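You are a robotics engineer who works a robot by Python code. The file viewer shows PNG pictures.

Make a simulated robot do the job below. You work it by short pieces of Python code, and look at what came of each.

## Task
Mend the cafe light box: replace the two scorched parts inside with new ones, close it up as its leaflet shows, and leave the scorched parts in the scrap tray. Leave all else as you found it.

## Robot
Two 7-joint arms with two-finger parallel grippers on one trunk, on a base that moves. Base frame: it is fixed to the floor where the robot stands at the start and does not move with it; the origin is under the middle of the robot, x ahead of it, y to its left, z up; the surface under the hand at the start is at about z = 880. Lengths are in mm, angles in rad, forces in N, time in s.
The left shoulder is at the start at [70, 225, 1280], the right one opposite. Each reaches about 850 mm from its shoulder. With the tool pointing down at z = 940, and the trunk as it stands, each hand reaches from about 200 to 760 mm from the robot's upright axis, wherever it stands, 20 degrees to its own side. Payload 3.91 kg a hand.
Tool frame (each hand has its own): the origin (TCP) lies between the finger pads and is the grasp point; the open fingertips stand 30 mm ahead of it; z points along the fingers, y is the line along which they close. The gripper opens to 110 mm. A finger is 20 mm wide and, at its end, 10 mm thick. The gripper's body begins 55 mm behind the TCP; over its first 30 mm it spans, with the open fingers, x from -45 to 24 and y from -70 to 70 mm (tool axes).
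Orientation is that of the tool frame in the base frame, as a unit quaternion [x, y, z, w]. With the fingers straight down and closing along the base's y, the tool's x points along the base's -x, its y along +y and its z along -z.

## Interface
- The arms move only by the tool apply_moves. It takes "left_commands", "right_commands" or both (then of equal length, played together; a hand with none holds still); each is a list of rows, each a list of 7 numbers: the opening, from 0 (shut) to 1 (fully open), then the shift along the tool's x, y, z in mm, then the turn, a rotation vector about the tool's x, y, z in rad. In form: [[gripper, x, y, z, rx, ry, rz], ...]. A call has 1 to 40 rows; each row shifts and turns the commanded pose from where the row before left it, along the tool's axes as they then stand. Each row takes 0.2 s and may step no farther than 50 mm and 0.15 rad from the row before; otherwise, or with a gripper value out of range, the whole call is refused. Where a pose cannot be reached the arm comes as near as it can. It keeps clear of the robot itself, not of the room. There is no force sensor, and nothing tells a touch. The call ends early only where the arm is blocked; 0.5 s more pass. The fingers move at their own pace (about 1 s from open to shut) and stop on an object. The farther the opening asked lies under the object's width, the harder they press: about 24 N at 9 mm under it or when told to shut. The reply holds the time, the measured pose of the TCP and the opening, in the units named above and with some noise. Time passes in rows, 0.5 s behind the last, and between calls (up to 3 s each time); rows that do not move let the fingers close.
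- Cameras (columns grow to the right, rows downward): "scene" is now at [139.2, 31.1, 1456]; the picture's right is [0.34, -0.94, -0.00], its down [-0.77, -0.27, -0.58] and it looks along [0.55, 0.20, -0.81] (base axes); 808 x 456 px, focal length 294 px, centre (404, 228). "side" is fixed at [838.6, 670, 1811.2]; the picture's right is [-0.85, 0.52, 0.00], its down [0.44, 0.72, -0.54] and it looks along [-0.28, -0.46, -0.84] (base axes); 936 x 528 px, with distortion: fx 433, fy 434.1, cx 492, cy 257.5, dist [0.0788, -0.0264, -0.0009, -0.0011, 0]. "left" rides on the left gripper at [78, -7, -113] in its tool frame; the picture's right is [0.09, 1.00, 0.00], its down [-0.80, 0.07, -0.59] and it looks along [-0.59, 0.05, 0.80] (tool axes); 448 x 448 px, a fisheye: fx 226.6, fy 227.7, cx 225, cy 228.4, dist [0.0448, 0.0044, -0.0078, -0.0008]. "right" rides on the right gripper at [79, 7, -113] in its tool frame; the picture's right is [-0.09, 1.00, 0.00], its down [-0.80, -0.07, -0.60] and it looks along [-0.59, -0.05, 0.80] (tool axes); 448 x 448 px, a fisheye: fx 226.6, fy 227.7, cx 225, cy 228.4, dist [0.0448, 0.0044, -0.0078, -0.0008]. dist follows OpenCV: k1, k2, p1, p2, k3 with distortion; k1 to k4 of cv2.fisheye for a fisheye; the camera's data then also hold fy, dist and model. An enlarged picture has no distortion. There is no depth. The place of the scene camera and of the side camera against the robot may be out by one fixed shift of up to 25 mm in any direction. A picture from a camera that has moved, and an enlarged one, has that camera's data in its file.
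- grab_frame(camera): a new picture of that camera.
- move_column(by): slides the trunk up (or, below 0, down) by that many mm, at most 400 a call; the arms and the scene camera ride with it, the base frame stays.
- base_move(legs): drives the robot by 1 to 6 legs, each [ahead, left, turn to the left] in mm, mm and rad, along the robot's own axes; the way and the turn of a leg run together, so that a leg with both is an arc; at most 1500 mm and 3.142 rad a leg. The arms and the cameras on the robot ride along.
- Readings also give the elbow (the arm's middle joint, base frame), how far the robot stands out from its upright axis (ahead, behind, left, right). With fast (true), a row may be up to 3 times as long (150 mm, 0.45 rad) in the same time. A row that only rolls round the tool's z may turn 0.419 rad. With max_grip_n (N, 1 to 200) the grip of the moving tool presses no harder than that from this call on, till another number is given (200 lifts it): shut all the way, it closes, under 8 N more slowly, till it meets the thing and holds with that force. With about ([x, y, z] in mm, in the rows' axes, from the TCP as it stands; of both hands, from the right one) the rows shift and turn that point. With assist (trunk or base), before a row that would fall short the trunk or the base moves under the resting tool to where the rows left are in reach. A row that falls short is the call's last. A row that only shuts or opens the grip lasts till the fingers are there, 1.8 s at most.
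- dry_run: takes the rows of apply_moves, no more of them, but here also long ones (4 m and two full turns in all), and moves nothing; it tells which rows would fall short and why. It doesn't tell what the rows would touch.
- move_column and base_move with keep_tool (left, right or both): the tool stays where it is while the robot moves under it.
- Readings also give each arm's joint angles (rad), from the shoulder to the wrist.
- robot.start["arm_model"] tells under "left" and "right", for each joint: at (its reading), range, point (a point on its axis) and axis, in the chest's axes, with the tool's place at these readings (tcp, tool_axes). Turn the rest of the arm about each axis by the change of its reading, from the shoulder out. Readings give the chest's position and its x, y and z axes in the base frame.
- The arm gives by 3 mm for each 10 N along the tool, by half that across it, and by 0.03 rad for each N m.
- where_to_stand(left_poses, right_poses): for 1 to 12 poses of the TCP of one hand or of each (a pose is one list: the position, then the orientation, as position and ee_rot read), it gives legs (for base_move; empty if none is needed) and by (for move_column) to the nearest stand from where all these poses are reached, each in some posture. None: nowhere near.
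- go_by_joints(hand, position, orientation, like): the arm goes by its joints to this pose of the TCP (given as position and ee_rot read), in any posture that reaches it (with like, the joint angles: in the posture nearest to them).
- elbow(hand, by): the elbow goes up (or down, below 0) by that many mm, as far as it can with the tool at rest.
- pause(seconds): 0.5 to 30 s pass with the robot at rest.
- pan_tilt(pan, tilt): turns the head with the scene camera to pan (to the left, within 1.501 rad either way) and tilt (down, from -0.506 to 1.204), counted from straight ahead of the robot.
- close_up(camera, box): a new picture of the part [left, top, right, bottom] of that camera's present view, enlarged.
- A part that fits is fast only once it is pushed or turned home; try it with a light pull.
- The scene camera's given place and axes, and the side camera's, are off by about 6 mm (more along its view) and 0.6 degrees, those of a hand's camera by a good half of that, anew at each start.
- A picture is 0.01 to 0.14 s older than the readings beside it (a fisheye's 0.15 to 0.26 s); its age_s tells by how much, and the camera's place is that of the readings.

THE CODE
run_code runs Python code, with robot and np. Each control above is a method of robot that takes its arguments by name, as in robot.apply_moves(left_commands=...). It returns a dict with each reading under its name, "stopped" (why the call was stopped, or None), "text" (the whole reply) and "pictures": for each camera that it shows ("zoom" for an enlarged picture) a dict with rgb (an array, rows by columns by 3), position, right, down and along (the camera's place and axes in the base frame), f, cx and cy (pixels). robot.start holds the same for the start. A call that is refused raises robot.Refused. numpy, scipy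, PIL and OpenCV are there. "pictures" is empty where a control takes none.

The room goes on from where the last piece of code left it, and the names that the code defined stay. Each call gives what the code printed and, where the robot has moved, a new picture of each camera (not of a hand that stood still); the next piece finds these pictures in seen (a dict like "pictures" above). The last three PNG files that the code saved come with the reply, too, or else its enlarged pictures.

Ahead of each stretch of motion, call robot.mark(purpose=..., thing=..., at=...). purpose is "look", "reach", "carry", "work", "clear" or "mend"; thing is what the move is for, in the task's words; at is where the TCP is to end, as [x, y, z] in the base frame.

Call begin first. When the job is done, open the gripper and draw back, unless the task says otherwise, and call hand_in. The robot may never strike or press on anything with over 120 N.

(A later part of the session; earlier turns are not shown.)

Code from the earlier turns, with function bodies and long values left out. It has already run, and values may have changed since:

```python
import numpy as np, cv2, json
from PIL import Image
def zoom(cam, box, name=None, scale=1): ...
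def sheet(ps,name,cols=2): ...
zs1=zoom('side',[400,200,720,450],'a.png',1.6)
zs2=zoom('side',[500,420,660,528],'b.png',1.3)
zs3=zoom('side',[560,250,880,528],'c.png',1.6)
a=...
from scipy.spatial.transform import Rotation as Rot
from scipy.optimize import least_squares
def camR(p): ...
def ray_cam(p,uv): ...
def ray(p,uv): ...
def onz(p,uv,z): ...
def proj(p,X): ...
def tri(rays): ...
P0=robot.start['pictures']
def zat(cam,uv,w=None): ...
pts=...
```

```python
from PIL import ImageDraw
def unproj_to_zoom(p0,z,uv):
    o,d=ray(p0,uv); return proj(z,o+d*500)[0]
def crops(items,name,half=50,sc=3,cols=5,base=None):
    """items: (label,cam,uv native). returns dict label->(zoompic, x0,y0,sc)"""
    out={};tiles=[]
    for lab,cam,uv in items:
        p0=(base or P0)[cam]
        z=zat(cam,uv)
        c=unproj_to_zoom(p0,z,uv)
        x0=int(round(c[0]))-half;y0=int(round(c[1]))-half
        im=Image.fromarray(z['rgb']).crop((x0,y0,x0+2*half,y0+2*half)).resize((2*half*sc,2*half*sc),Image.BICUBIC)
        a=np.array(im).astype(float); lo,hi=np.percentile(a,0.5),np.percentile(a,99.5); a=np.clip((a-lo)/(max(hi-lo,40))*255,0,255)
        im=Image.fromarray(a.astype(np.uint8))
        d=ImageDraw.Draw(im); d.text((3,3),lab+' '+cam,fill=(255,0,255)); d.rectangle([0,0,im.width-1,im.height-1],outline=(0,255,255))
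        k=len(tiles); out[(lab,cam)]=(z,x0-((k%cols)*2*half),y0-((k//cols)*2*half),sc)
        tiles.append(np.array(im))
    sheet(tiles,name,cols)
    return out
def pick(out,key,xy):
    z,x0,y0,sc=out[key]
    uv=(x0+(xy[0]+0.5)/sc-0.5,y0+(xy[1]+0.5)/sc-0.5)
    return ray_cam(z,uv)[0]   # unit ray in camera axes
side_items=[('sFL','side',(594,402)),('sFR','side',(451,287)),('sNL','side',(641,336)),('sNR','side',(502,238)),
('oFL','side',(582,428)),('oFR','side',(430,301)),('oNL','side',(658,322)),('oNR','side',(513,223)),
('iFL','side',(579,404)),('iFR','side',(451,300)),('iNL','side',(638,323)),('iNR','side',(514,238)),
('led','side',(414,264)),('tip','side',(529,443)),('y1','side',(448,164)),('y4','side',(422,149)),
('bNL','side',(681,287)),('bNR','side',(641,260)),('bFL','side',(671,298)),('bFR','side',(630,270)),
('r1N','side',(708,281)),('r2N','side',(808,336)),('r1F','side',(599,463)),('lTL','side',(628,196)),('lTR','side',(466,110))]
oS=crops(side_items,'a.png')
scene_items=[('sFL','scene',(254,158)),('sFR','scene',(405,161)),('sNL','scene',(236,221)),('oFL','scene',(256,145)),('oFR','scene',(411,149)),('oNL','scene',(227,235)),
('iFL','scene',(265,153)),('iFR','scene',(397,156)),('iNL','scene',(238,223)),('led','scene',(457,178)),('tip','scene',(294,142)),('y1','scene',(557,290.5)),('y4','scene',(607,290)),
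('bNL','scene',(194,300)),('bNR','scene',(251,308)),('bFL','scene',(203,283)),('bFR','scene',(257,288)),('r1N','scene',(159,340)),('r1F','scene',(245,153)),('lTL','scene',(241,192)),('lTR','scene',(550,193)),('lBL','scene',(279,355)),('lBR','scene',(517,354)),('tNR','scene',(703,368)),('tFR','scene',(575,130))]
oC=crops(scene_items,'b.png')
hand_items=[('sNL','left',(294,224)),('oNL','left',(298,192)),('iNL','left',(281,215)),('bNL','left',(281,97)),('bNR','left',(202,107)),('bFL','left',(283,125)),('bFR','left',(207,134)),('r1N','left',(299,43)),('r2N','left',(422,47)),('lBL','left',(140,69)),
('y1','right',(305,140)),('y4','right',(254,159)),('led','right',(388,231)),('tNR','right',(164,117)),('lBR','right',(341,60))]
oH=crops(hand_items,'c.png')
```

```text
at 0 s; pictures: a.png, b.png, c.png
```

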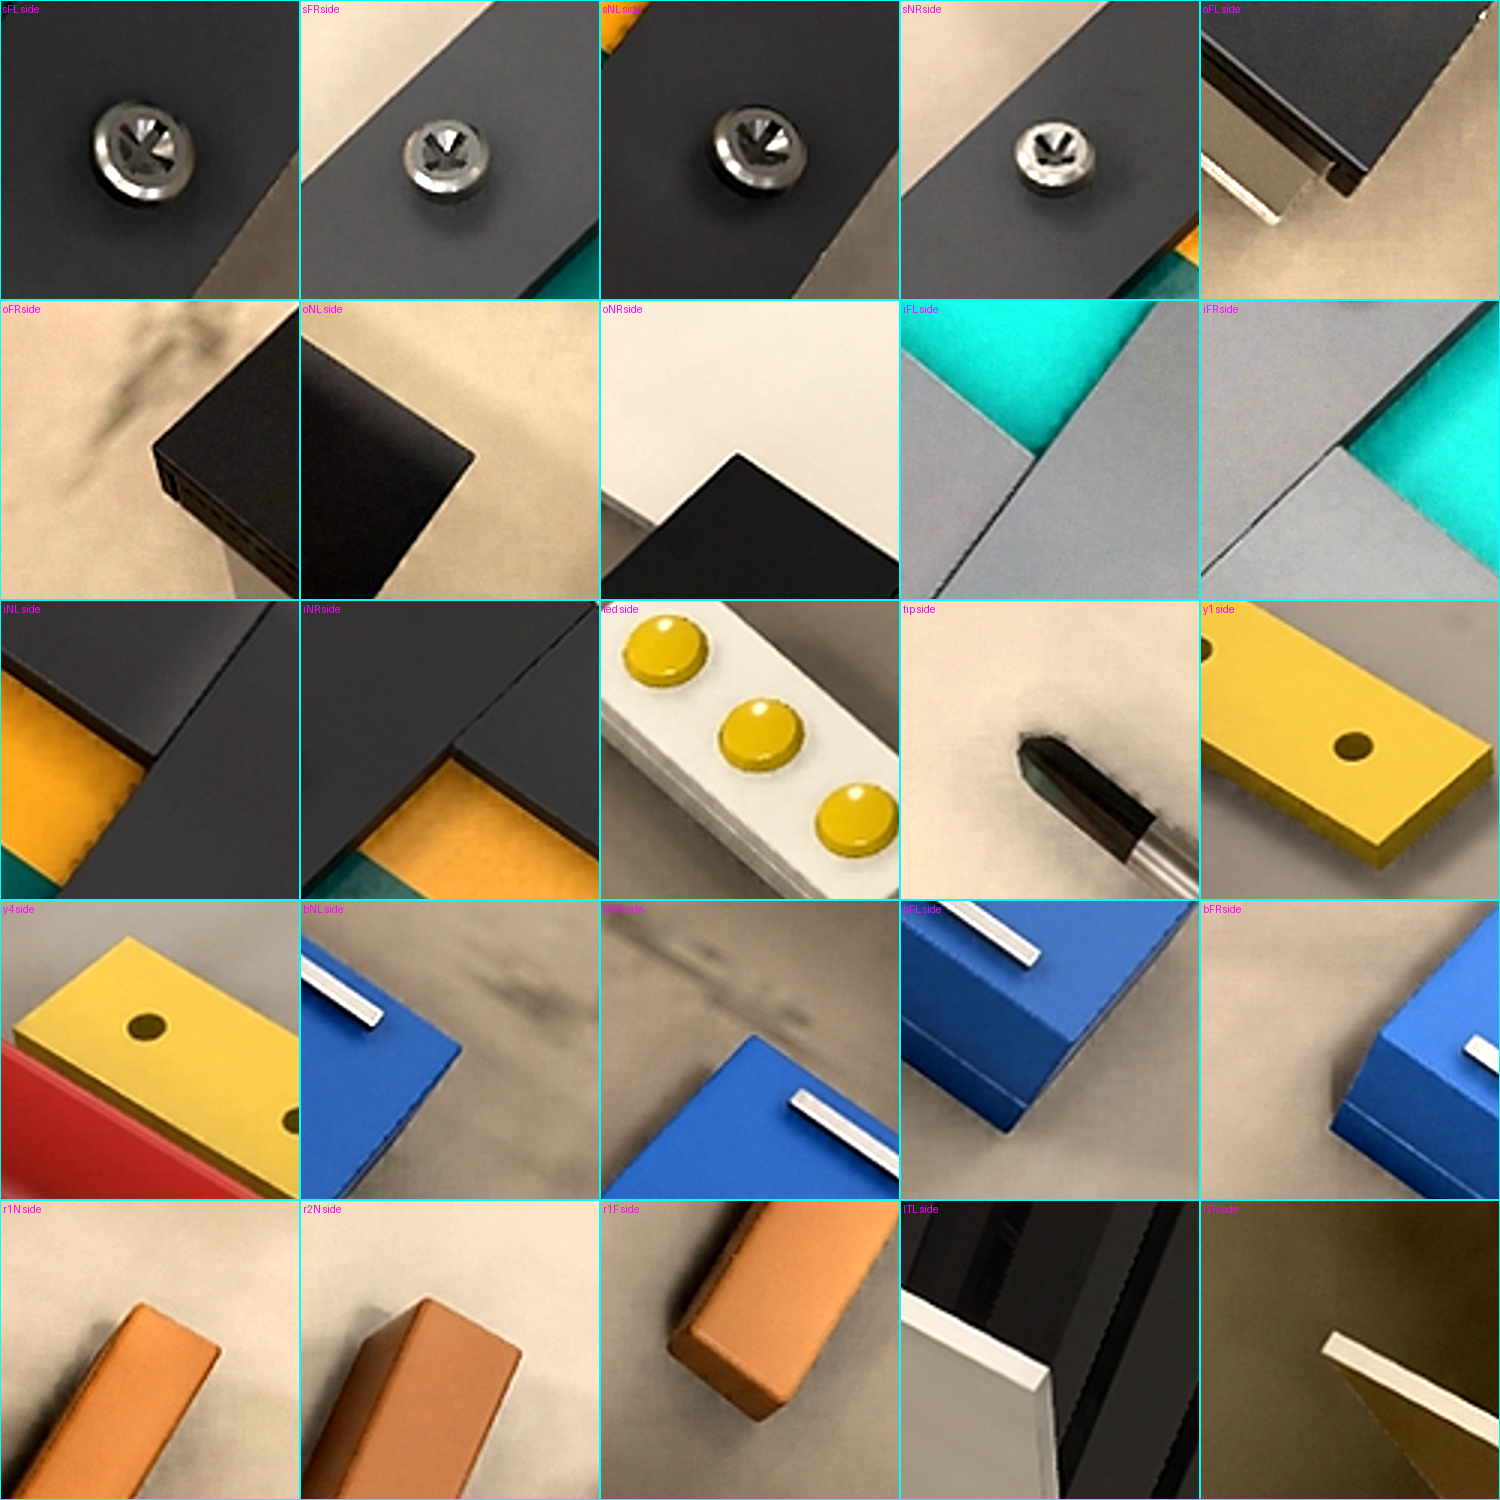

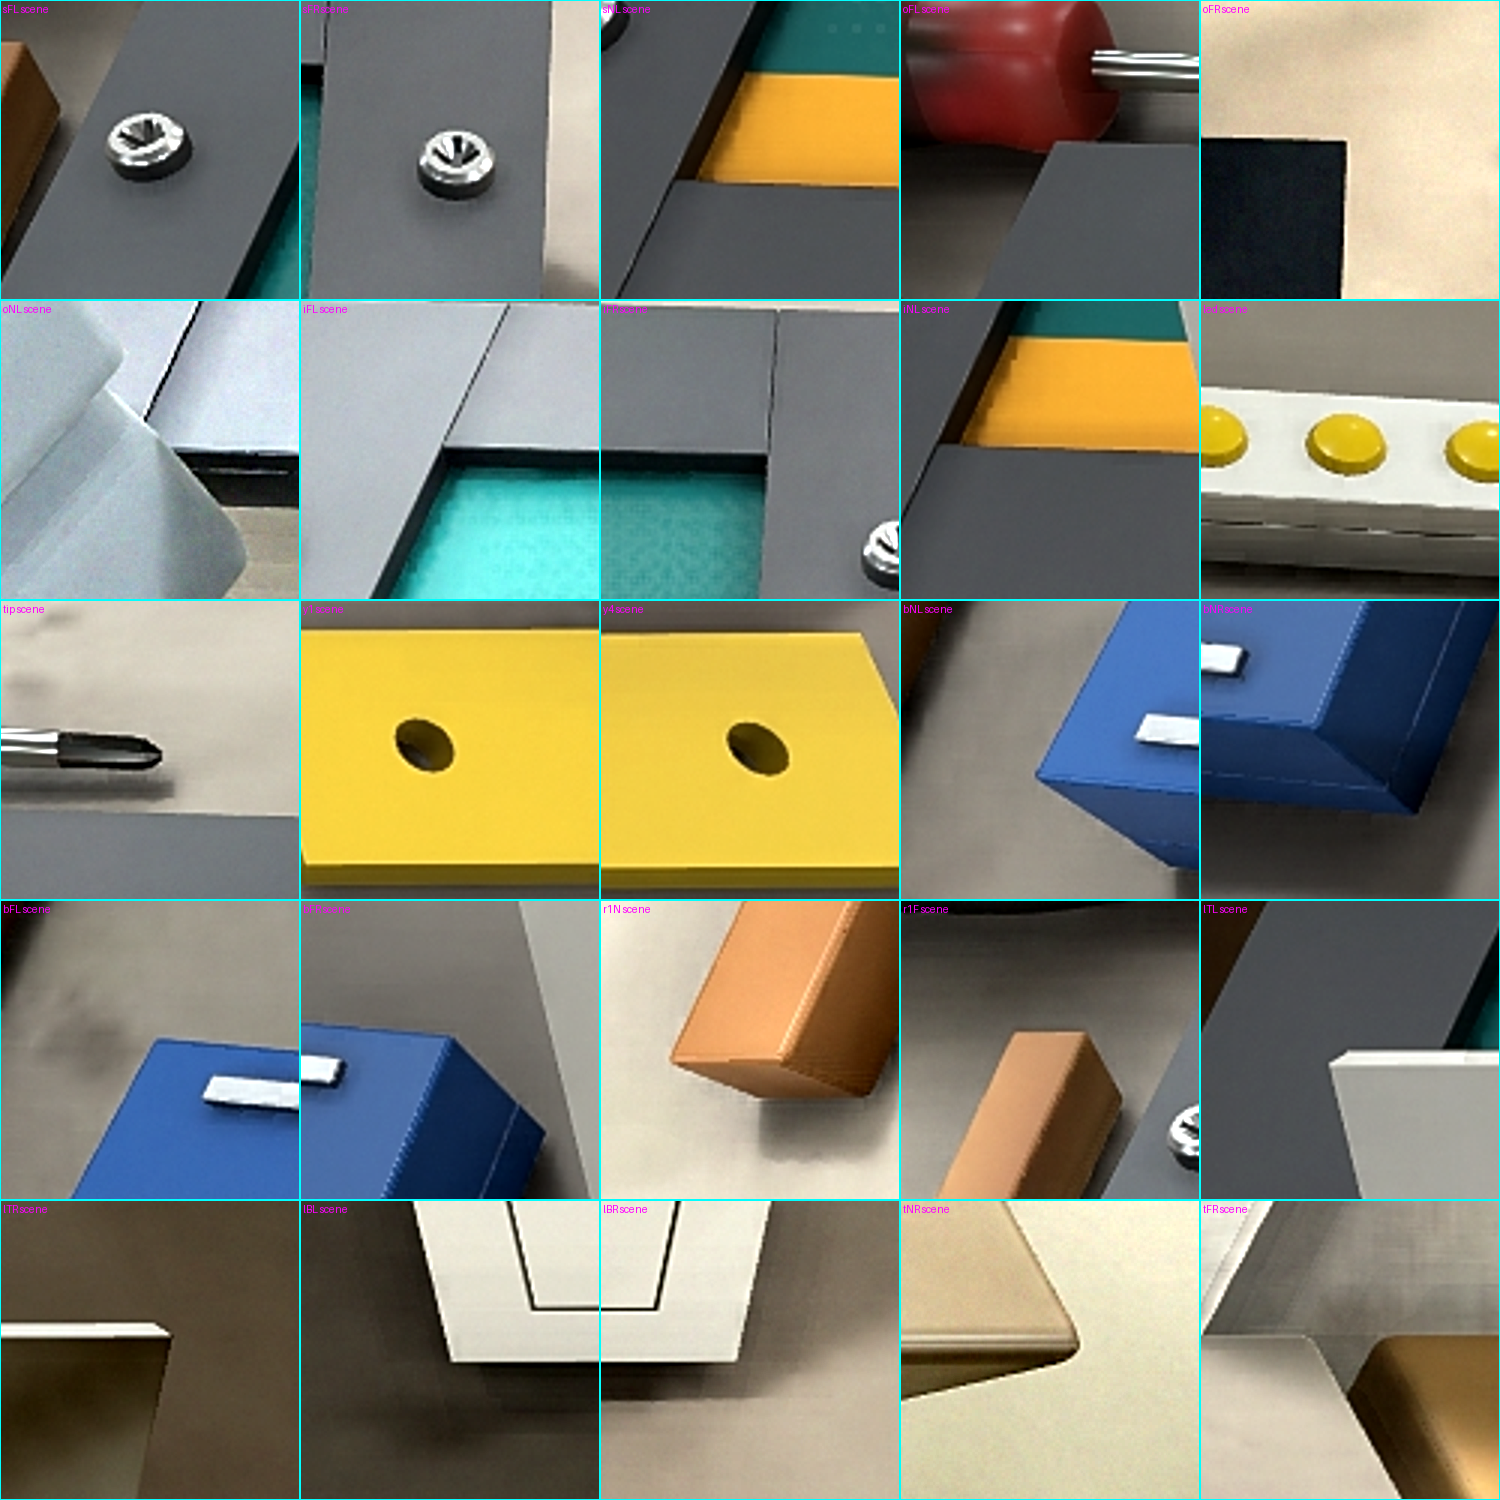

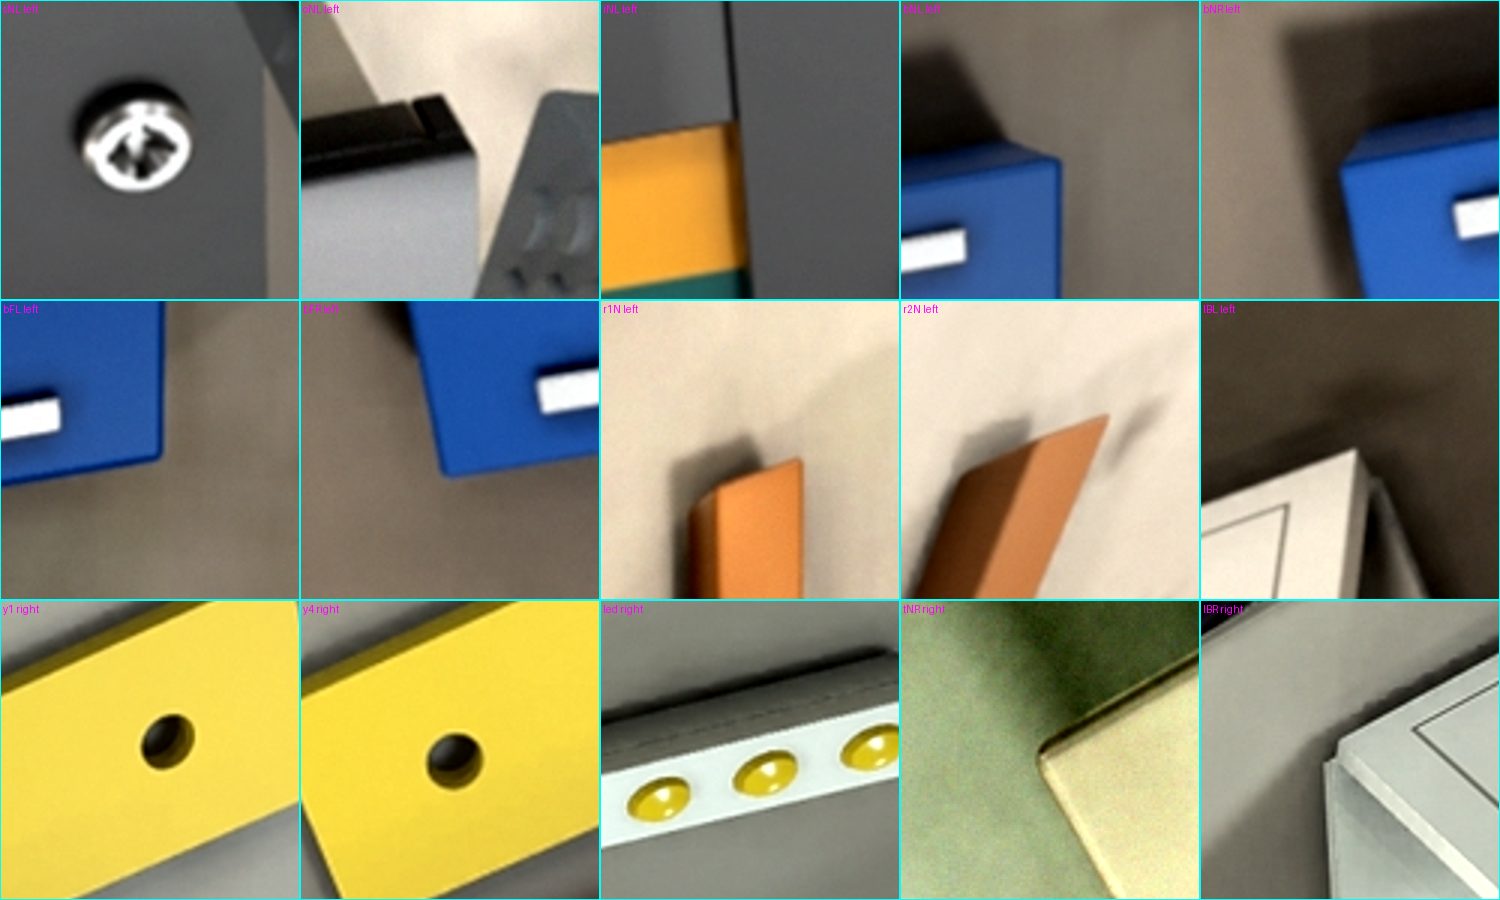

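```python
# obs: (label, cam, ray in cam axes, nominal cam position, nominal cam R)
OBS=[]
def addobs(lab,cam,rc,p,w=1.0): OBS.append((lab,cam,rc,np.array(p['position'],float),camR(p),w))
S_={'sFL':('sFL',145,149),'sFR':('sFR',446,154),'sNL':('sNL',760,144),'sNR':('sNR',1055,151),'oFL':('oFL',1367,174),'oFR':('oFR',152,448),'oNL':('oNL',475,457),'oNR':('oNR',738,453),
'iFL':('iFL',1036,457),'iFR':('iFR',1340,447),'iNL':('iNL',158,757),'iNR':('iNR',453,746),'led':('led',761,732),'ledL':('led',856,817),'ledR':('led',665,648),'tip':('tip',1024,742),'y1':('y1',1354,747),'y4':('y4',147,1027),
'bNL':('bNL',462,1047),'bNR':('bNR',754,1035),'bFL':('bFL',1070,1042),'bFR':('bFR',1381,1031),'bFRb':('bFR',1331,1128),'bFLb':('bFL',1006,1134),
'r1NL':('r1N',222,1350),'r1NR':('r1N',140,1302),'r2NL':('r2N',522,1353),'r2NR':('r2N',427,1298),'r1FL':('r1F',789,1402),'r1FR':('r1F',690,1329),'r1FRb':('r1F',667,1348),'lTL':('lTL',1050,1367),'lTR':('lTR',1333,1331)}
C_={'sFL':('sFL',146,137),'sFR':('sFR',457,156),'oFL':('oFL',1056,142),'oFR':('oFR',1347,142),'iFL':('iFL',444,447),'iFR':('iFR',768,453),'iNL':('iNL',938,445),'led':('led',1346,440),'tip':('tip',162,753),'y1':('y1',425,745),'y4':('y4',758,749),
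'bNL':('bNL',1035,775),'bNR':('bNR',1313,727),'bFL':('bFL',157,1038),'bFR':('bFR',451,1037),'bFRb':('bFR',546,1132),'r1NL':('r1N',671,1060),'r1NR':('r1N',779,1060),'r1FL':('r1F',1016,1032),'r1FR':('r1F',1085,1032),'r1FRb':('r1F',1122,1098),
'lTL':('lTL',1329,1065),'lTR':('lTR',172,1337),'lBL':('lBL',452,1361),'lBR':('lBR',737,1361)}
L_={'sNL':('sNL',140,152),'oNL':('oNL',477,154),'iNL':('iNL',735,121),'bNL':('bNL',1062,159),'bNR':('bNR',1340,170),'bFL':('bFL',162,458),'bFR':('bFR',443,478),'r1NL':('r1N',802,458),'r1NR':('r1N',719,486),'r2NL':('r2N',1109,414),'r2NR':('r2N',1033,441),'lBL':('lBL',1356,449)}
R_={'y1':('y1',168,742),'y4':('y4',455,761),'led':('led',767,777),'ledR':('led',660,802),'lBR':('lBR',1338,741)}
for D,o,cam in((S_,oS,'side'),(C_,oC,'scene'),(L_,oH,'left'),(R_,oH,'right')):
    for lab,(t,x,y) in D.items(): addobs(lab,cam,pick(o,(t,cam),(x,y)),P0[cam])
CAMS=['scene','side','left','right']
PRI={'scene':(12,0.011),'side':(12,0.011),'left':(3,0.006),'right':(3,0.006)}
def solveBA(OBS,extra=None,sig=0.0004,verbose=True):
    labs=sorted({o[0] for o in OBS if sum(1 for q in OBS if q[0]==o[0])>1 or (extra and o[0] in extra[0])})
    ob=[o for o in OBS if o[0] in labs]
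    X0=[]
    for l in labs:
        rs=[(o[3],o[4]@o[2]) for o in ob if o[0]==l]
        X0.append(tri(rs)[0] if len(rs)>1 else rs[0][0]+rs[0][1]*(940-rs[0][0][2])/rs[0][1][2])
    def unpack(x):
        C={c:(x[6*i:6*i+3],Rot.from_rotvec(x[6*i+3:6*i+6]).as_matrix()) for i,c in enumerate(CAMS)}
        X={l:x[24+3*i:27+3*i] for i,l in enumerate(labs)}
        return C,X
    def res(x):
        C,X=unpack(x); r=[]
        for l,c,rc,pos,R,w in ob:
            dp,dR=C[c]
            v=(R@dR).T@(X[l]-(pos+R@dp)); v=v/np.linalg.norm(v)
            r+=list((v-rc)/sig*w)
        for i,c in enumerate(CAMS):
            r+=list(x[6*i:6*i+3]/PRI[c][0])+list(x[6*i+3:6*i+6]/PRI[c][1])
        if extra: r+=extra[1](X)
        return np.array(r)
    x0=np.r_[np.zeros(24),np.array(X0).ravel()]
    s=least_squares(res,x0,loss='soft_l1',f_scale=2,x_scale=np.r_[np.tile([1,1,1,.002,.002,.002],4),np.ones(3*len(labs))])
    C,X=unpack(s.x); r=res(s.x)
    if verbose:
        for c in CAMS: print(c,C[c][0],Rot.from_matrix(C[c][1]).as_rotvec()*57.3)
        for i,o in enumerate(ob):
            e=np.linalg.norm(r[3*i:3*i+3])
            if e>2: print('res',o[0],o[1],round(e,1))
    return C,X
def ex(X):
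    r=[]
    g=['oFL','oFR','oNL','oNR','iFL','iFR','iNL','iNR']
    m=np.mean([X[k][2] for k in g]); r+=[(X[k][2]-m)/0.15 for k in g]
    g=['sFL','sFR','sNL','sNR']
    m=np.mean([X[k][2] for k in g]); r+=[(X[k][2]-m)/0.3 for k in g]
    r+=[(X['y1'][2]-X['y4'][2])/0.2,(X['r1NL'][2]-X['r1FL'][2])/0.3,(X['r1NL'][2]-X['r2NL'][2])/0.3,(X['bFRb'][2]-X['r1FRb'][2])/0.7]
    return r
CAL,XP=solveBA(OBS,extra=(['oNR','iNR','sNR'],ex))
for k,v in XP.items(): print(k,v)
```

```text
scene [-2.94  6.52 18.16] [-0.12  0.22  0.  ]
side [-2.91 14.33  9.9 ] [ 0.14 -0.   -0.01]
left [0.43 0.98 0.44] [-0.2   0.08 -0.22]
right [-1.1  -0.12 -2.28] [-0.01  0.06 -0.06]
bFL [246.41 489.92 903.81]
bFR [272.9  383.94 904.13]
bFRb [272.94 383.63 878.63]
bNL [208.18 480.37 903.96]
bNR [234.9  374.36 904.22]
iFL [586.12 571.27 934.4 ]
iFR [689.21 244.07 934.42]
iNL [372.22 504.22 934.42]
iNR [475.27 176.86 934.4 ]
lBL [181.28 282.19 882.82]
lBR [ 323.17 -113.33  883.66]
lTL [ 322.15  332.21 1143.4 ]
lTR [ 464.06  -62.43 1143.34]
led [708.12  88.74 893.45]
ledR [713.23  69.29 893.34]
oFL [606.63 611.43 934.39]
oFR [728.68 222.78 934.37]
oNL [332.99 525.52 934.4 ]
oNR [454.57 136.74 934.4 ]
r1FL [606.06 675.65 891.72]
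r1FR [609.99 665.14 891.78]
r1FRb [609.94 665.1  878.68]
r1NL [127.99 502.43 891.67]
r1NR [131.72 491.86 892.03]
r2NL [ 52.91 709.28 891.67]
r2NR [ 56.83 698.36 891.28]
sFL [559.26 583.42 938.02]
sFR [673.74 218.52 938.03]
sNL [387.79 529.54 938.07]
sNR [502.1  164.41 938.04]
tip [699.7  570.47 883.95]
y1 [ 473.28 -172.67  884.43]
y4 [ 508.83 -271.2   884.44]
at 0 s; pictures: none, as the robot has not moved
```

```python
def fix(p,cam):
    q=dict(p); R=camR(p); dp,dR=CAL[cam]
    q['position']=np.array(p['position'],float)+R@dp; R2=R@dR
    q['right'],q['down'],q['along']=R2[:,0],R2[:,1],R2[:,2]; q['cam']=cam
    return q
_zat=zat
def Z(cam,uv=None,w=None,box=None):
    if box is not None: return fix(robot.close_up(camera=cam,box=[int(b) for b in box])['pictures']['zoom'],cam)
    return fix(_zat(cam,uv,w),cam)
def save(p,name,sc=1,gain=1.0):
    a=p['rgb'] if isinstance(p,dict) else p
    if gain!=1: a=(255*(a/255.)**(1/gain)).astype(np.uint8)
    im=Image.fromarray(a)
    if sc!=1: im=im.resize((int(im.width*sc),int(im.height*sc)),Image.BICUBIC)
    im.save(name)
zg1=Z('side',box=[610,140,790,265]); save(zg1,'a.png',1.7,1.4)
zg2=Z('scene',box=[60,120,260,260]); save(zg2,'b.png',1.9,1.4)
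zg3=Z('left',box=[130,170,205,235]); zg4=Z('side',box=[455,325,555,400]); sheet([(255*(zg3['rgb']/255.)**0.6).astype(np.uint8),(255*(zg4['rgb']/255.)**0.6).astype(np.uint8)],'c.png')
```

```text
at 0 s; pictures: a.png, b.png, c.png
```

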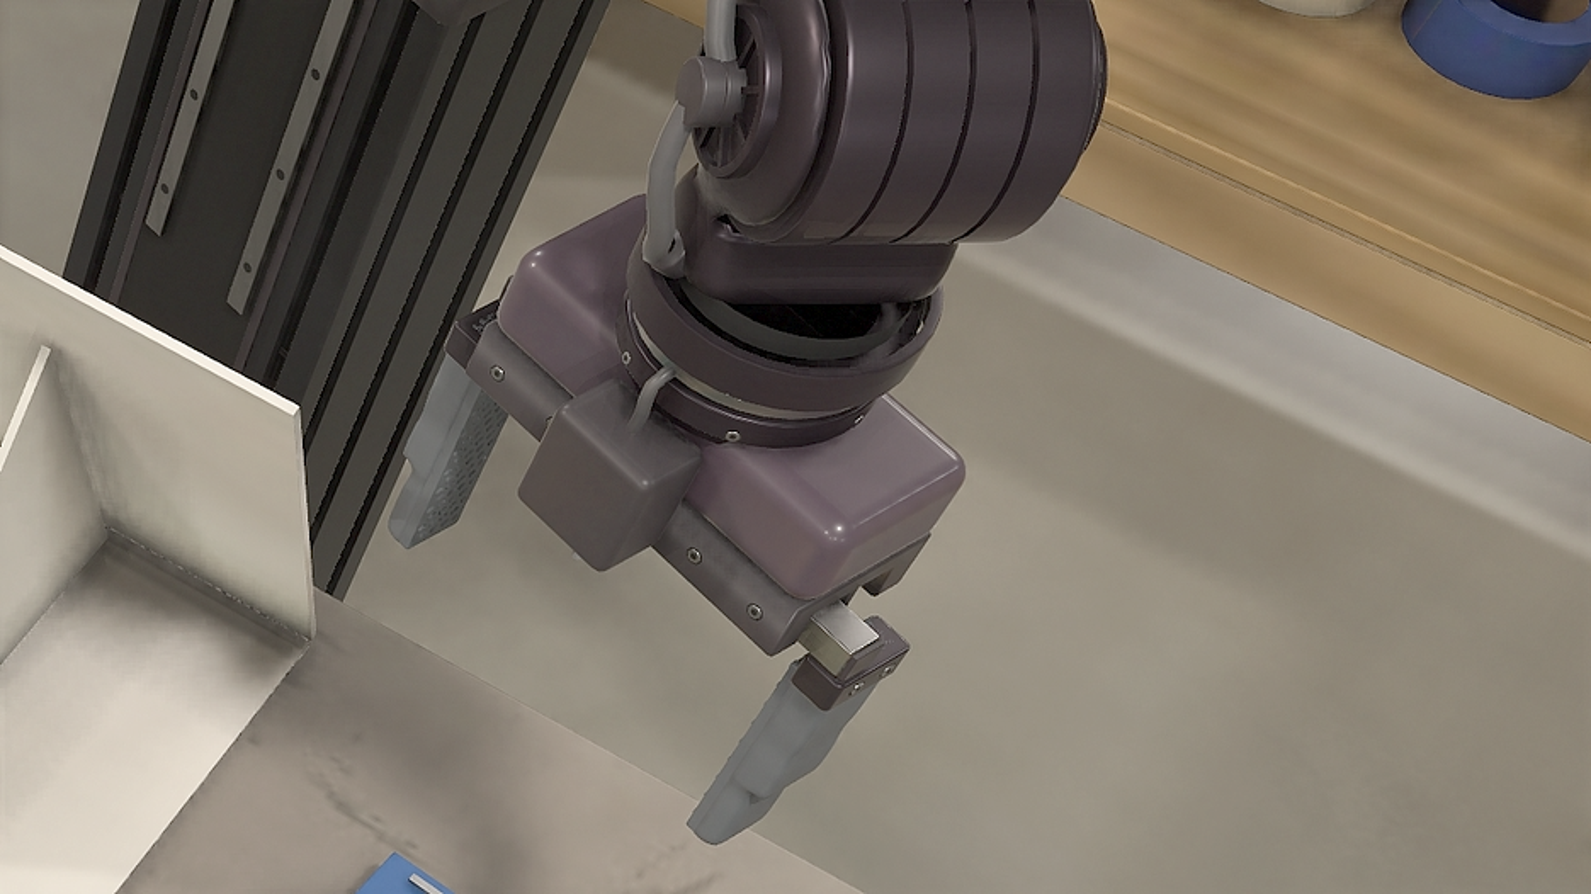

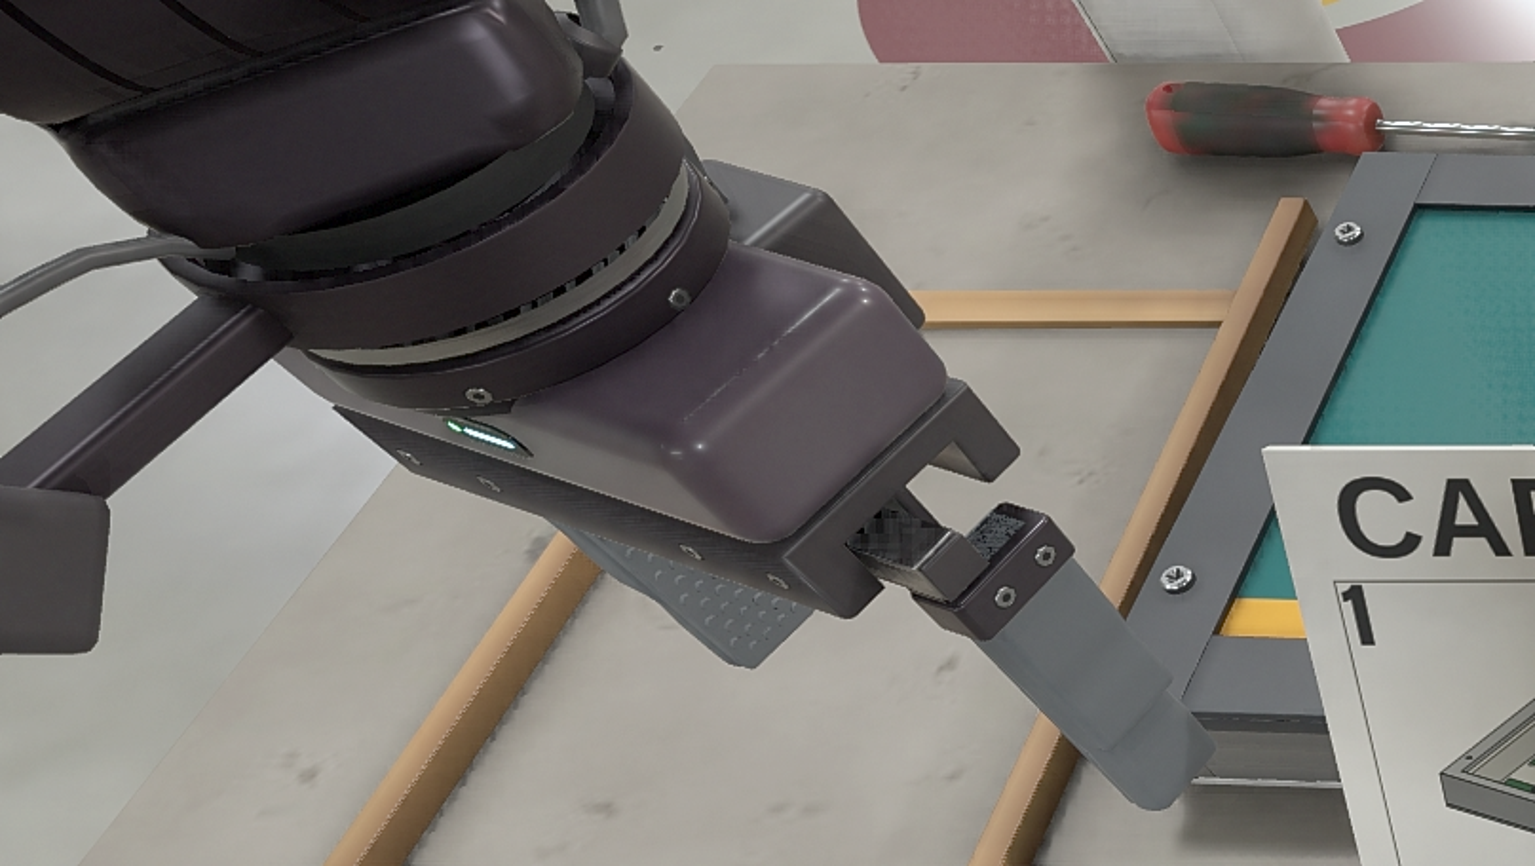

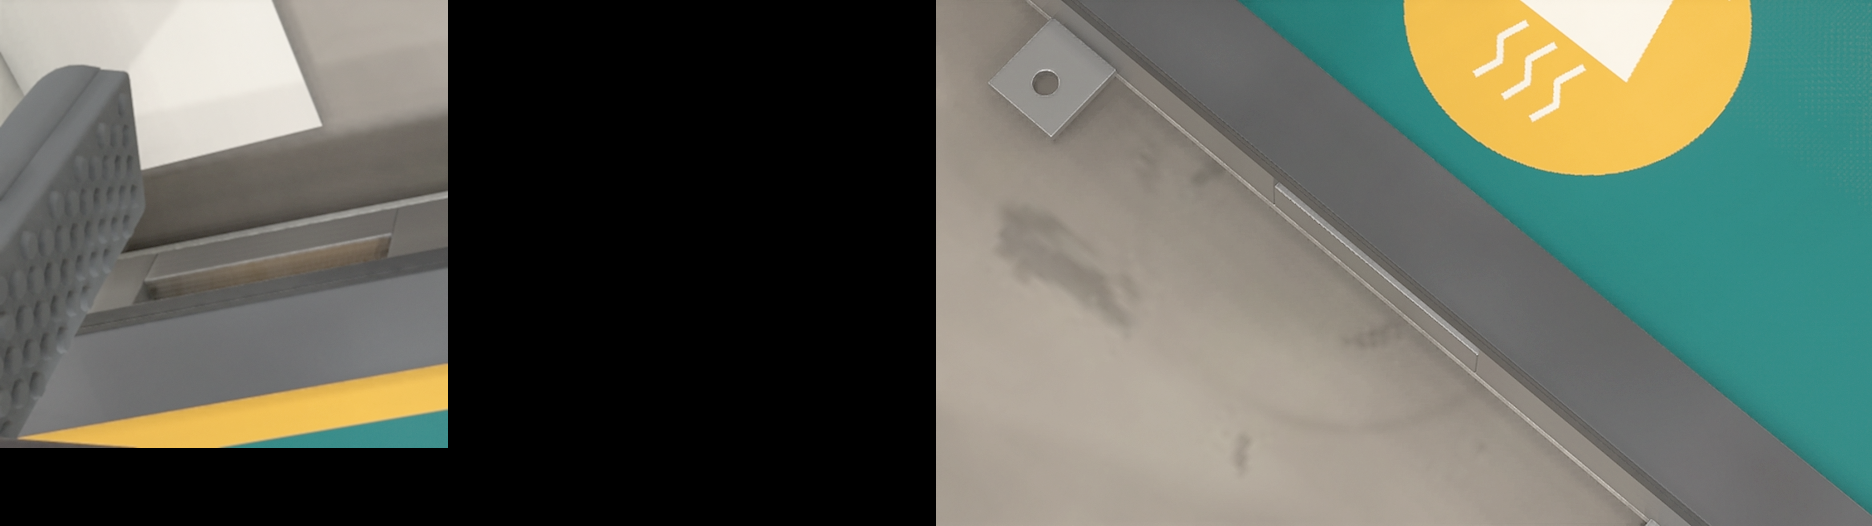

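```python
TZ=878.7
C0=np.mean([XP[k] for k in('oFL','oFR','oNL','oNR')],0); 
vv=(XP['oFL']-XP['oFR']+XP['oNL']-XP['oNR']); uu=(XP['oFL']-XP['oNL']+XP['oFR']-XP['oNR'])
TH=(np.arctan2(vv[1],vv[0])-np.pi/2)*0.6+0.4*np.arctan2(uu[1],uu[0])
RB=Rot.from_euler('z',TH).as_matrix(); OB=np.array([C0[0],C0[1],TZ])
def B(u,v=None,h=None):
    p=np.array(u,float) if v is None else np.array([u,v,h],float)
    return OB+p@RB.T
def toB(X): return (np.array(X,float)-OB)@RB
print(TH,np.degrees(TH),OB)
for k,v in XP.items(): print(k,toB(v))
def onplane(p,uv,axis,val):
    o,d=ray(p,uv); o=toB(o); d=d@RB
    return o+d*(val-o[axis])/d[axis]
def sc_(xy,s): return ((xy[0]+.5)/s-.5,(xy[1]+.5)/s-.5)
print('near wall bottom',onplane(zg3,(447,192),2,2.5),onplane(zg3,(130,252),2,2.5))
print('far wall bottom',onplane(zg4,(1274-936,203),2,2.5),onplane(zg4,(1476-936,371),2,2.5))
for U in(-138,-140):
  print('notch near',onplane(zg3,(393,234),0,U),onplane(zg3,(144,281),0,U))
  print('notch far',onplane(zg4,(1276-936,186),0,-U),onplane(zg4,(1477-936,354),0,-U))
print('lip',onplane(zg3,(447,246),0,-143.5),onplane(zg3,(447,263),0,-143.5))
print('leaflet base',onplane(zg3,(322,126),2,3))
# gripper in tool frame
Rl=Rot.from_quat(robot.start['left_ee_rot']).as_matrix(); Pl=np.array(robot.start['left_position'])
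def tl(X): return (X-Pl)@Rl
def ontool(p,uv,axis,val,P=Pl,R=Rl):
    o,d=ray(p,uv); o=(o-P)@R; d=d@R
    return o+d*(val-o[axis])/d[axis]
print('rail corner side',ontool(zg1,sc_((775,655),1.7),2,-55))
print('rail corner scene',ontool(zg2,sc_((850,619),1.9),2,-55),ontool(zg2,sc_((1019,452),1.9),2,-55))
print('tip', ontool(zg1,sc_((712,843),1.7),2,30),ontool(zg1,sc_((688,822),1.7),2,30),ontool(zg1,sc_((408,548),1.7),2,30))
for nm,xy in dict(a=(835,530),b=(960,462),c=(535,258),d=(805,600),e=(605,570),f=(650,485),g=(520,495),h=(565,408)).items():
    print(nm,[ontool(zg1,sc_(xy,1.7),0,x) for x in(-24,24,-45)])
for nm,xy in dict(a=(690,450),b=(865,285),c=(780,542),d=(945,375)).items():
    print(nm,[ontool(zg2,sc_(xy,1.9),1,y) for y in(-55,-60)])
```

```text
0.30389093930335365 17.411668254348434 [530.72 374.12 878.7 ]
bFL [-236.63  195.57   25.11]
bFR [-243.06   86.52   25.43]
bFRb [-243.12   86.21   -0.07]
bNL [-275.96  197.89   25.26]
bNR [-282.19   88.75   25.52]
iFL [111.85 171.54  55.7 ]
iFR [ 112.31 -171.51   55.72]
iNL [-112.3   171.57   55.72]
iNR [-111.93 -171.63   55.7 ]
lBL [-360.93   16.85    4.12]
lBR [-343.9  -403.01    4.96]
lTL [-211.55   22.43  264.7 ]
lTR [-194.24 -396.6   264.64]
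led [  83.88 -325.39   14.75]
ledR [  82.94 -345.48   14.64]
oFL [143.44 203.72  55.69]
oFR [ 143.61 -203.64   55.67]
oNL [-143.37  203.63   55.7 ]
oNR [-143.68 -203.71   55.7 ]
r1FL [162.12 265.17  13.02]
r1FR [162.73 253.97  13.08]
r1FRb [162.66 253.94  -0.02]
r1NL [-345.88  242.95   12.97]
r1NR [-345.48  231.74   13.33]
r2NL [-355.62  462.78   12.97]
r2NR [-355.14  451.19   12.58]
sFL [ 89.86 191.17  59.32]
sFR [  89.91 -191.27   59.33]
sNL [-89.86 191.07  59.37]
sNR [ -90.06 -191.53   59.34]
tip [220.   136.79   5.25]
y1 [-218.42 -504.55    5.73]
y4 [-213.99 -609.2     5.74]
near wall bottom [-139.76   55.55    2.5 ] [-140.26  -49.89    2.5 ]
far wall bottom [138.05 -41.53   2.5 ] [137.71  39.12   2.5 ]
notch near [-138.     39.47   19.58] [-138.    -41.19   19.31]
notch far [138.   -40.54  18.55] [138.    38.81  18.56]
notch near [-140.     40.5    23.32] [-140.    -39.23   23.05]
notch far [140.   -38.68  25.7 ] [140.    40.03  25.71]
lip [-143.5    59.67   42.86] [-143.5    60.39   52.27]
leaflet base [-169.36   24.86    3.  ]
rail corner side [-21.47  58.21 -55.  ]
rail corner scene [ 22.04 -51.85 -55.  ] [-22.78 -51.57 -55.  ]
tip [-8.76 67.09 30.  ] [-9.36 58.69 30.  ] [ -9.49 -53.07  30.  ]
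a [array([ -24.  ,   54.87, -102.88]), array([ 24.  ,  36.49, -51.77]), array([ -45.  ,   62.91, -125.24])]
b [array([ -24.  ,   70.35, -143.65]), array([ 24.  ,  53.33, -96.11]), array([ -45.  ,   77.8 , -164.46])]
c [array([ -24.  ,  -46.77, -103.84]), array([ 24.  , -74.03, -52.82]), array([ -45.  ,  -34.84, -126.17])]
d [array([-24.  ,  57.96, -79.04]), array([ 24.  ,  39.85, -25.84]), array([ -45.  ,   65.88, -102.31])]
e [array([-24.  ,   9.51, -37.87]), array([ 24.  , -12.84,  18.92]), array([-45.  ,  19.28, -62.72])]
f [array([-24.  ,   9.03, -72.12]), array([ 24.  , -13.35, -18.32]), array([-45.  ,  18.82, -95.66])]
g [array([-24.  , -21.49, -36.36]), array([ 24.  , -46.55,  20.56]), array([-45.  , -10.53, -61.27])]
h [array([-24.  , -21.13, -71.83]), array([ 24.  , -46.15, -18.01]), array([-45.  , -10.18, -95.38])]
a [array([  21.19,  -55.  , -102.03]), array([  22.86,  -60.  , -105.59])]
b [array([ -18.91,  -55.  , -104.08]), array([ -16.6,  -60. , -107.6])]
c [array([ 21.83, -55.  , -78.72]), array([ 23.49, -60.  , -82.64])]
d [array([-19.63, -55.  , -80.91]), array([-17.32, -60.  , -84.8 ])]
at 0 s; pictures: none, as the robot has not moved
```

```python
zr=Z('side',box=[520,0,800,230]); save(zr,'a.png',1.6,1.5)
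zb=Z('scene',box=[180,340,640,456]); save(zb,'b.png',1.8,1.5)
zl=Z('left',box=[40,0,300,120]); zl2=Z('right',box=[150,0,400,120]); sheet([(255*(zl['rgb']/255.)**0.6).astype(np.uint8),(255*(zl2['rgb']/255.)**0.6).astype(np.uint8)],'c.png')
F0={c:fix(P0[c],c) for c in CAMS}
for nm,uv in dict(tNR=(430,110),tNL=(868,348),tFR=(243,246),tF=(520,510),tL=(800,520)).items(): print(nm,onplane(F0['side'],uv,2,0))
print('robot',toB([0,0,0]))
for nm,uv in dict(leg1=(232,400),leg2=(513,398)).items(): print(nm,onplane(F0['scene'],uv,2,-TZ))
for nm,uv in dict(a=(545,216),b=(612,217),c=(636,267),d=(553,268)).items(): print('tray',nm,onplane(F0['scene'],uv,2,35))
for nm,uv in dict(a=(400,139),b=(364,162),c=(404,190),d=(437,168)).items(): print('tray',nm,onplane(F0['side'],uv,2,35))
zs2f=fix(zs2,'side')
for nm,xy,h in (('tip',(271,151),5),('shaft',(561,385),10),('end',(868,645),15),('hole',(838,612),24),('w1',(590,358),12),('w2',(548,432),12),('w3',(742,460),14),('w4',(682,560),14),('w5',(875,565),14),('w6',(800,660),14)):
    print(nm,onplane(zs2f,sc_(xy,1.3),2,h))
```

```text
tNR [-353.63 -715.96   -0.  ]
tNL [-415.28  562.13   -0.  ]
tFR [ 323.51 -691.95    0.  ]
tF [315.11 195.22   0.  ]
tL [ -1.51 570.41   0.  ]
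robot [-618.35 -198.17 -878.7 ]
leg1 [-367.78  522.11 -878.7 ]
leg2 [-316.76 -669.75 -878.7 ]
tray a [ -51.8  -512.17   35.  ]
tray b [ -48.87 -662.85   35.  ]
tray c [-175.61 -663.46   35.  ]
tray d [-184.17 -496.2    35.  ]
tray a [-177.53 -655.97   35.  ]
tray b [ -48.16 -662.28   35.  ]
tray c [ -50.96 -503.36   35.  ]
tray d [-166.68 -494.15   35.  ]
tip [220.04 136.78   5.  ]
shaft [215.62 239.07  10.  ]
end [213.89 339.16  15.  ]
hole [214.36 327.4   24.  ]
w1 [204.81 241.2   12.  ]
w2 [228.27 243.15  12.  ]
w3 [198.48 288.43  14.  ]
w4 [230.14 289.52  14.  ]
w5 [196.05 330.56  14.  ]
w6 [228.89 327.21  14.  ]
at 0 s; pictures: a.png, b.png, c.png
```

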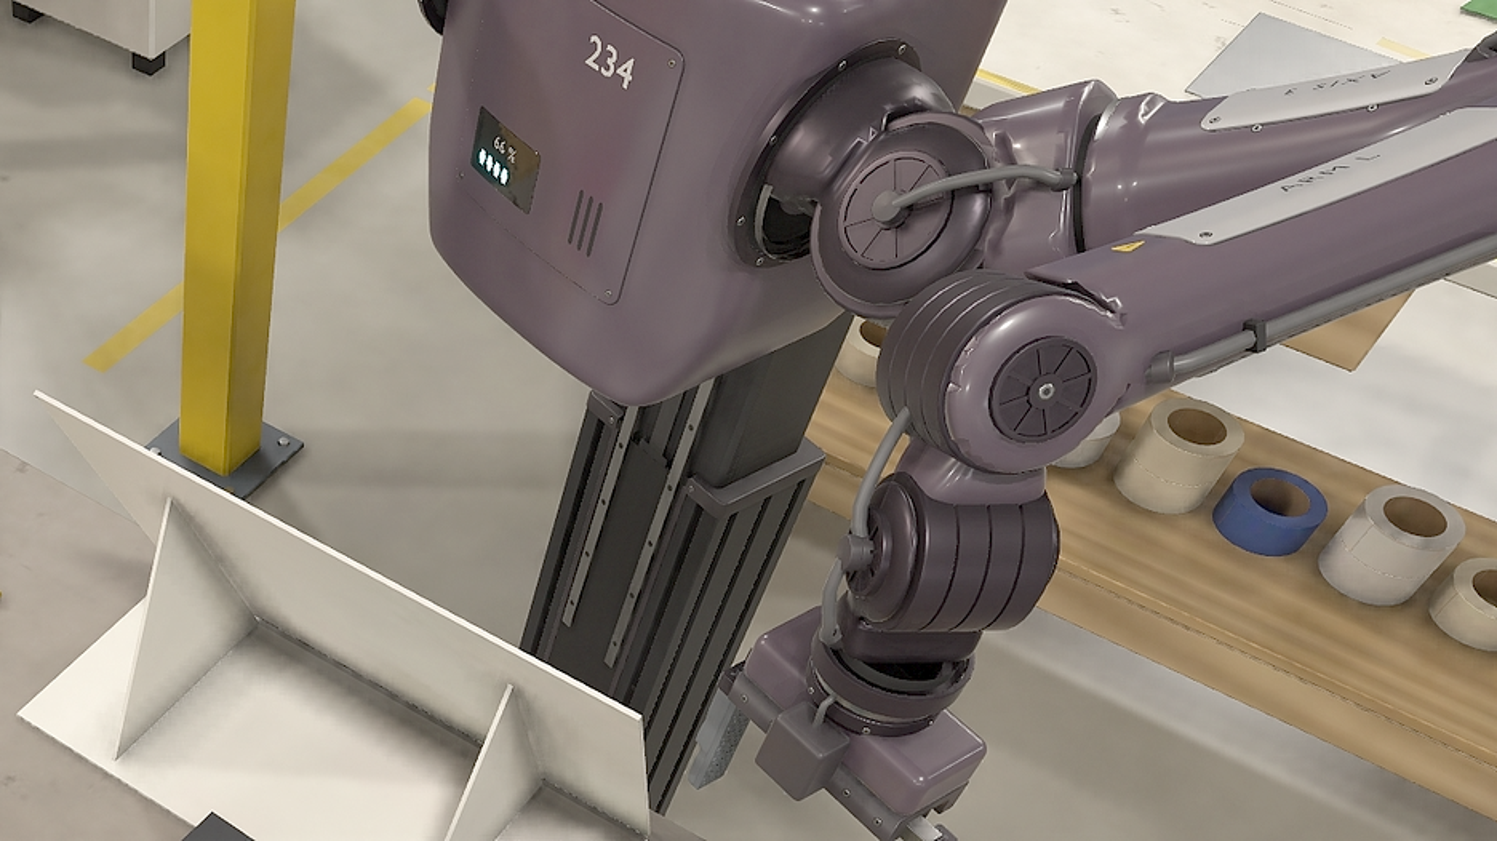

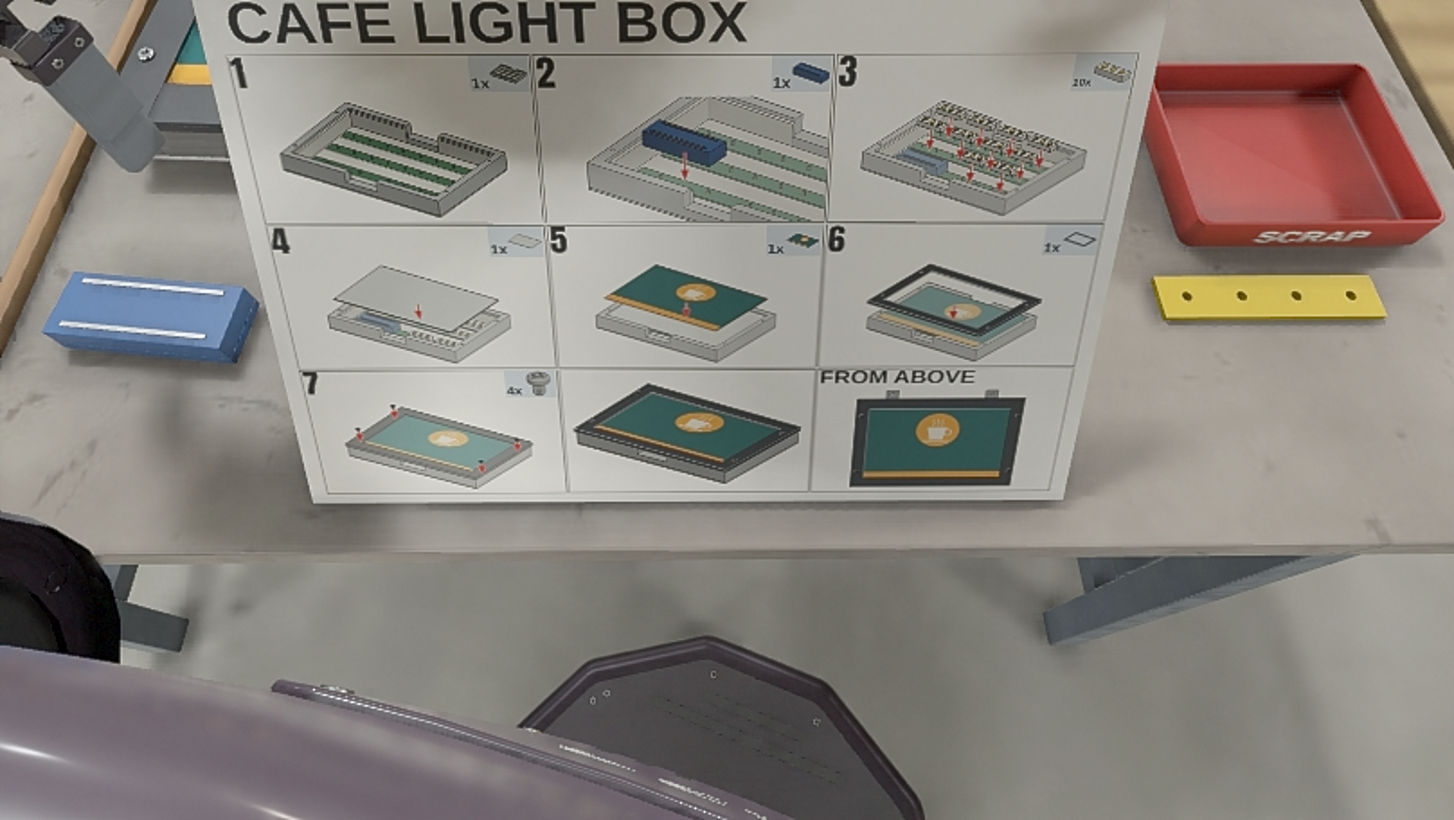

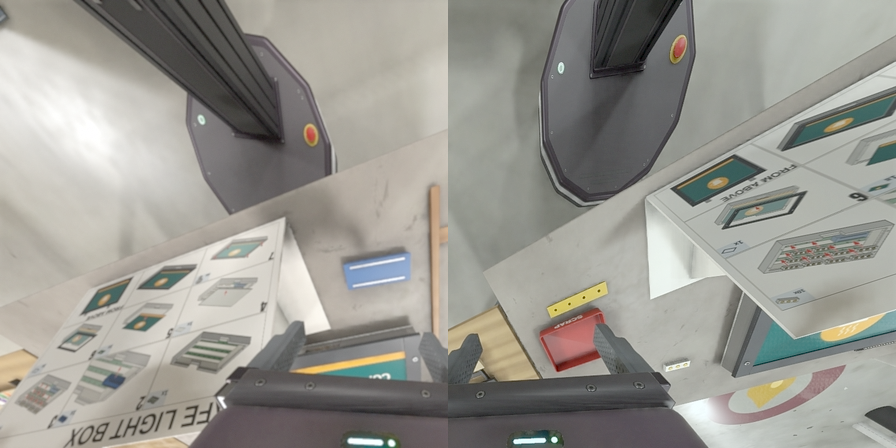

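```python
AM=robot.start['arm_model']
def _rv(a,t):
    K=np.array([[0,-a[2],a[1]],[a[2],0,-a[0]],[-a[1],a[0],0]]); return np.eye(3)+np.sin(t)*K+(1-np.cos(t))*K@K
ARM={h:dict(at=np.array(m['at']),rng=np.array(m['range']),pt=np.array(m['point']),ax=np.array(m['axis'])/np.linalg.norm(m['axis'],axis=1,keepdims=True),tcp=np.array(m['tcp']),R=np.array(m['tool_axes']).T) for h,m in AM.items()}
def fk(h,q):
    m=ARM[h];R=np.eye(3);t=np.zeros(3);P=[];A=[]
    for i in range(7):
        P.append(R@m['pt'][i]+t);A.append(R@m['ax'][i])
        Ri=_rv(m['ax'][i],q[i]-m['at'][i]); t=R@(m['pt'][i]-Ri@m['pt'][i])+t; R=R@Ri
    return R@m['tcp']+t,R@m['R'],np.array(P),np.array(A)
def ik(h,p,R,q0,it=80,pull=0.05,qref=None):
    m=ARM[h];q=np.array(q0,float);lo,hi=m['rng'][:,0]+.03,m['rng'][:,1]-.03;mid=(lo+hi)/2
    for k in range(it):
        t,Rt,P,A=fk(h,q)
        e=np.r_[(p-t)/300,Rot.from_matrix(R@Rt.T).as_rotvec()]
        J=np.vstack([np.cross(A,t-P).T/300,A.T])
        Ji=J.T@np.linalg.inv(J@J.T+1e-4*np.eye(6))
        g=-((q-mid)/((hi-lo)/2))**5*(1 if qref is None else 0.3)+(0 if qref is None else (qref-q))
        dq=Ji@e+(np.eye(7)-Ji@J)@g*(pull if k<it-10 else 0)*3
        n=np.abs(dq).max(); q=np.clip(q+dq*min(1,0.3/max(n,1e-9)),lo,hi)
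    t,Rt,P,A=fk(h,q)
    return q,np.linalg.norm(p-t)+300*np.linalg.norm(Rot.from_matrix(R@Rt.T).as_rotvec())
for h in ARM:
    P=ARM[h]['pt']; print(h,[round(float(np.linalg.norm(P[i+1]-P[i])),1) for i in range(6)],np.linalg.norm(P[3]-P[1]))
    print(fk(h,np.zeros(7))[0],'\n',fk(h,np.zeros(7))[2],'\n',fk(h,np.zeros(7))[3],'\n',fk(h,np.zeros(7))[1])
r=robot.dry_run(right_commands=[[1,0,0,0,0,0,0.4]]); print(r)
try:
    r=robot.dry_run(right_commands=[[1,0,0,0,0,0,0.4]],about=[3,2,170]); print(r['text'])
except Exception as e: print(e)
import inspect; print([m for m in dir(robot) if not m.startswith('_')])
```

```text
left [70.0, 90.0, 211.0, 285.7, 75.0, 55.0] 300.70798127086687
[  69.06  224.97 -849.65] 
 [[  66.9   154.5     0.4 ]
 [  66.89  224.5     0.4 ]
 [  67.15  224.53  -89.62]
 [  87.65  224.69 -299.59]
 [  68.37  224.82 -584.66]
 [  68.56  224.82 -659.65]
 [  68.71  224.84 -714.65]] 
 [[ 0. -1. -0.]
 [ 1.  0.  0.]
 [-0. -0.  1.]
 [-0. -1. -0.]
 [ 1. -0.  0.]
 [ 0. -1. -0.]
 [-0. -0.  1.]] 
 [[-1. -0.  0.]
 [-0.  1.  0.]
 [-0.  0. -1.]]
right [70.0, 90.0, 210.9, 285.8, 75.0, 55.0] 300.62458315979416
[  68.98 -225.22 -849.79] 
 [[  66.9  -155.5     0.3 ]
 [  66.89 -225.5     0.3 ]
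 [  67.12 -225.47  -89.7 ]
 [  87.57 -225.35 -299.61]
 [  68.3  -225.28 -584.76]
 [  68.5  -225.13 -659.79]
 [  68.64 -225.23 -714.79]] 
 [[ 0. -1. -0.]
 [-1.  0. -0.]
 [ 0.  0. -1.]
 [-0. -1. -0.]
 [-1.  0. -0.]
 [-0. -1. -0.]
 [ 0.  0. -1.]] 
 [[-1.  0.  0.]
 [ 0.  1.  0.]
 [-0.  0. -1.]]
{'stopped': None, 'text': 'every row is in reach', 'every row is in reach': '', 'pictures': {}}
every row is in reach
['Refused', 'start']
at 0 s; pictures: scene, side
```

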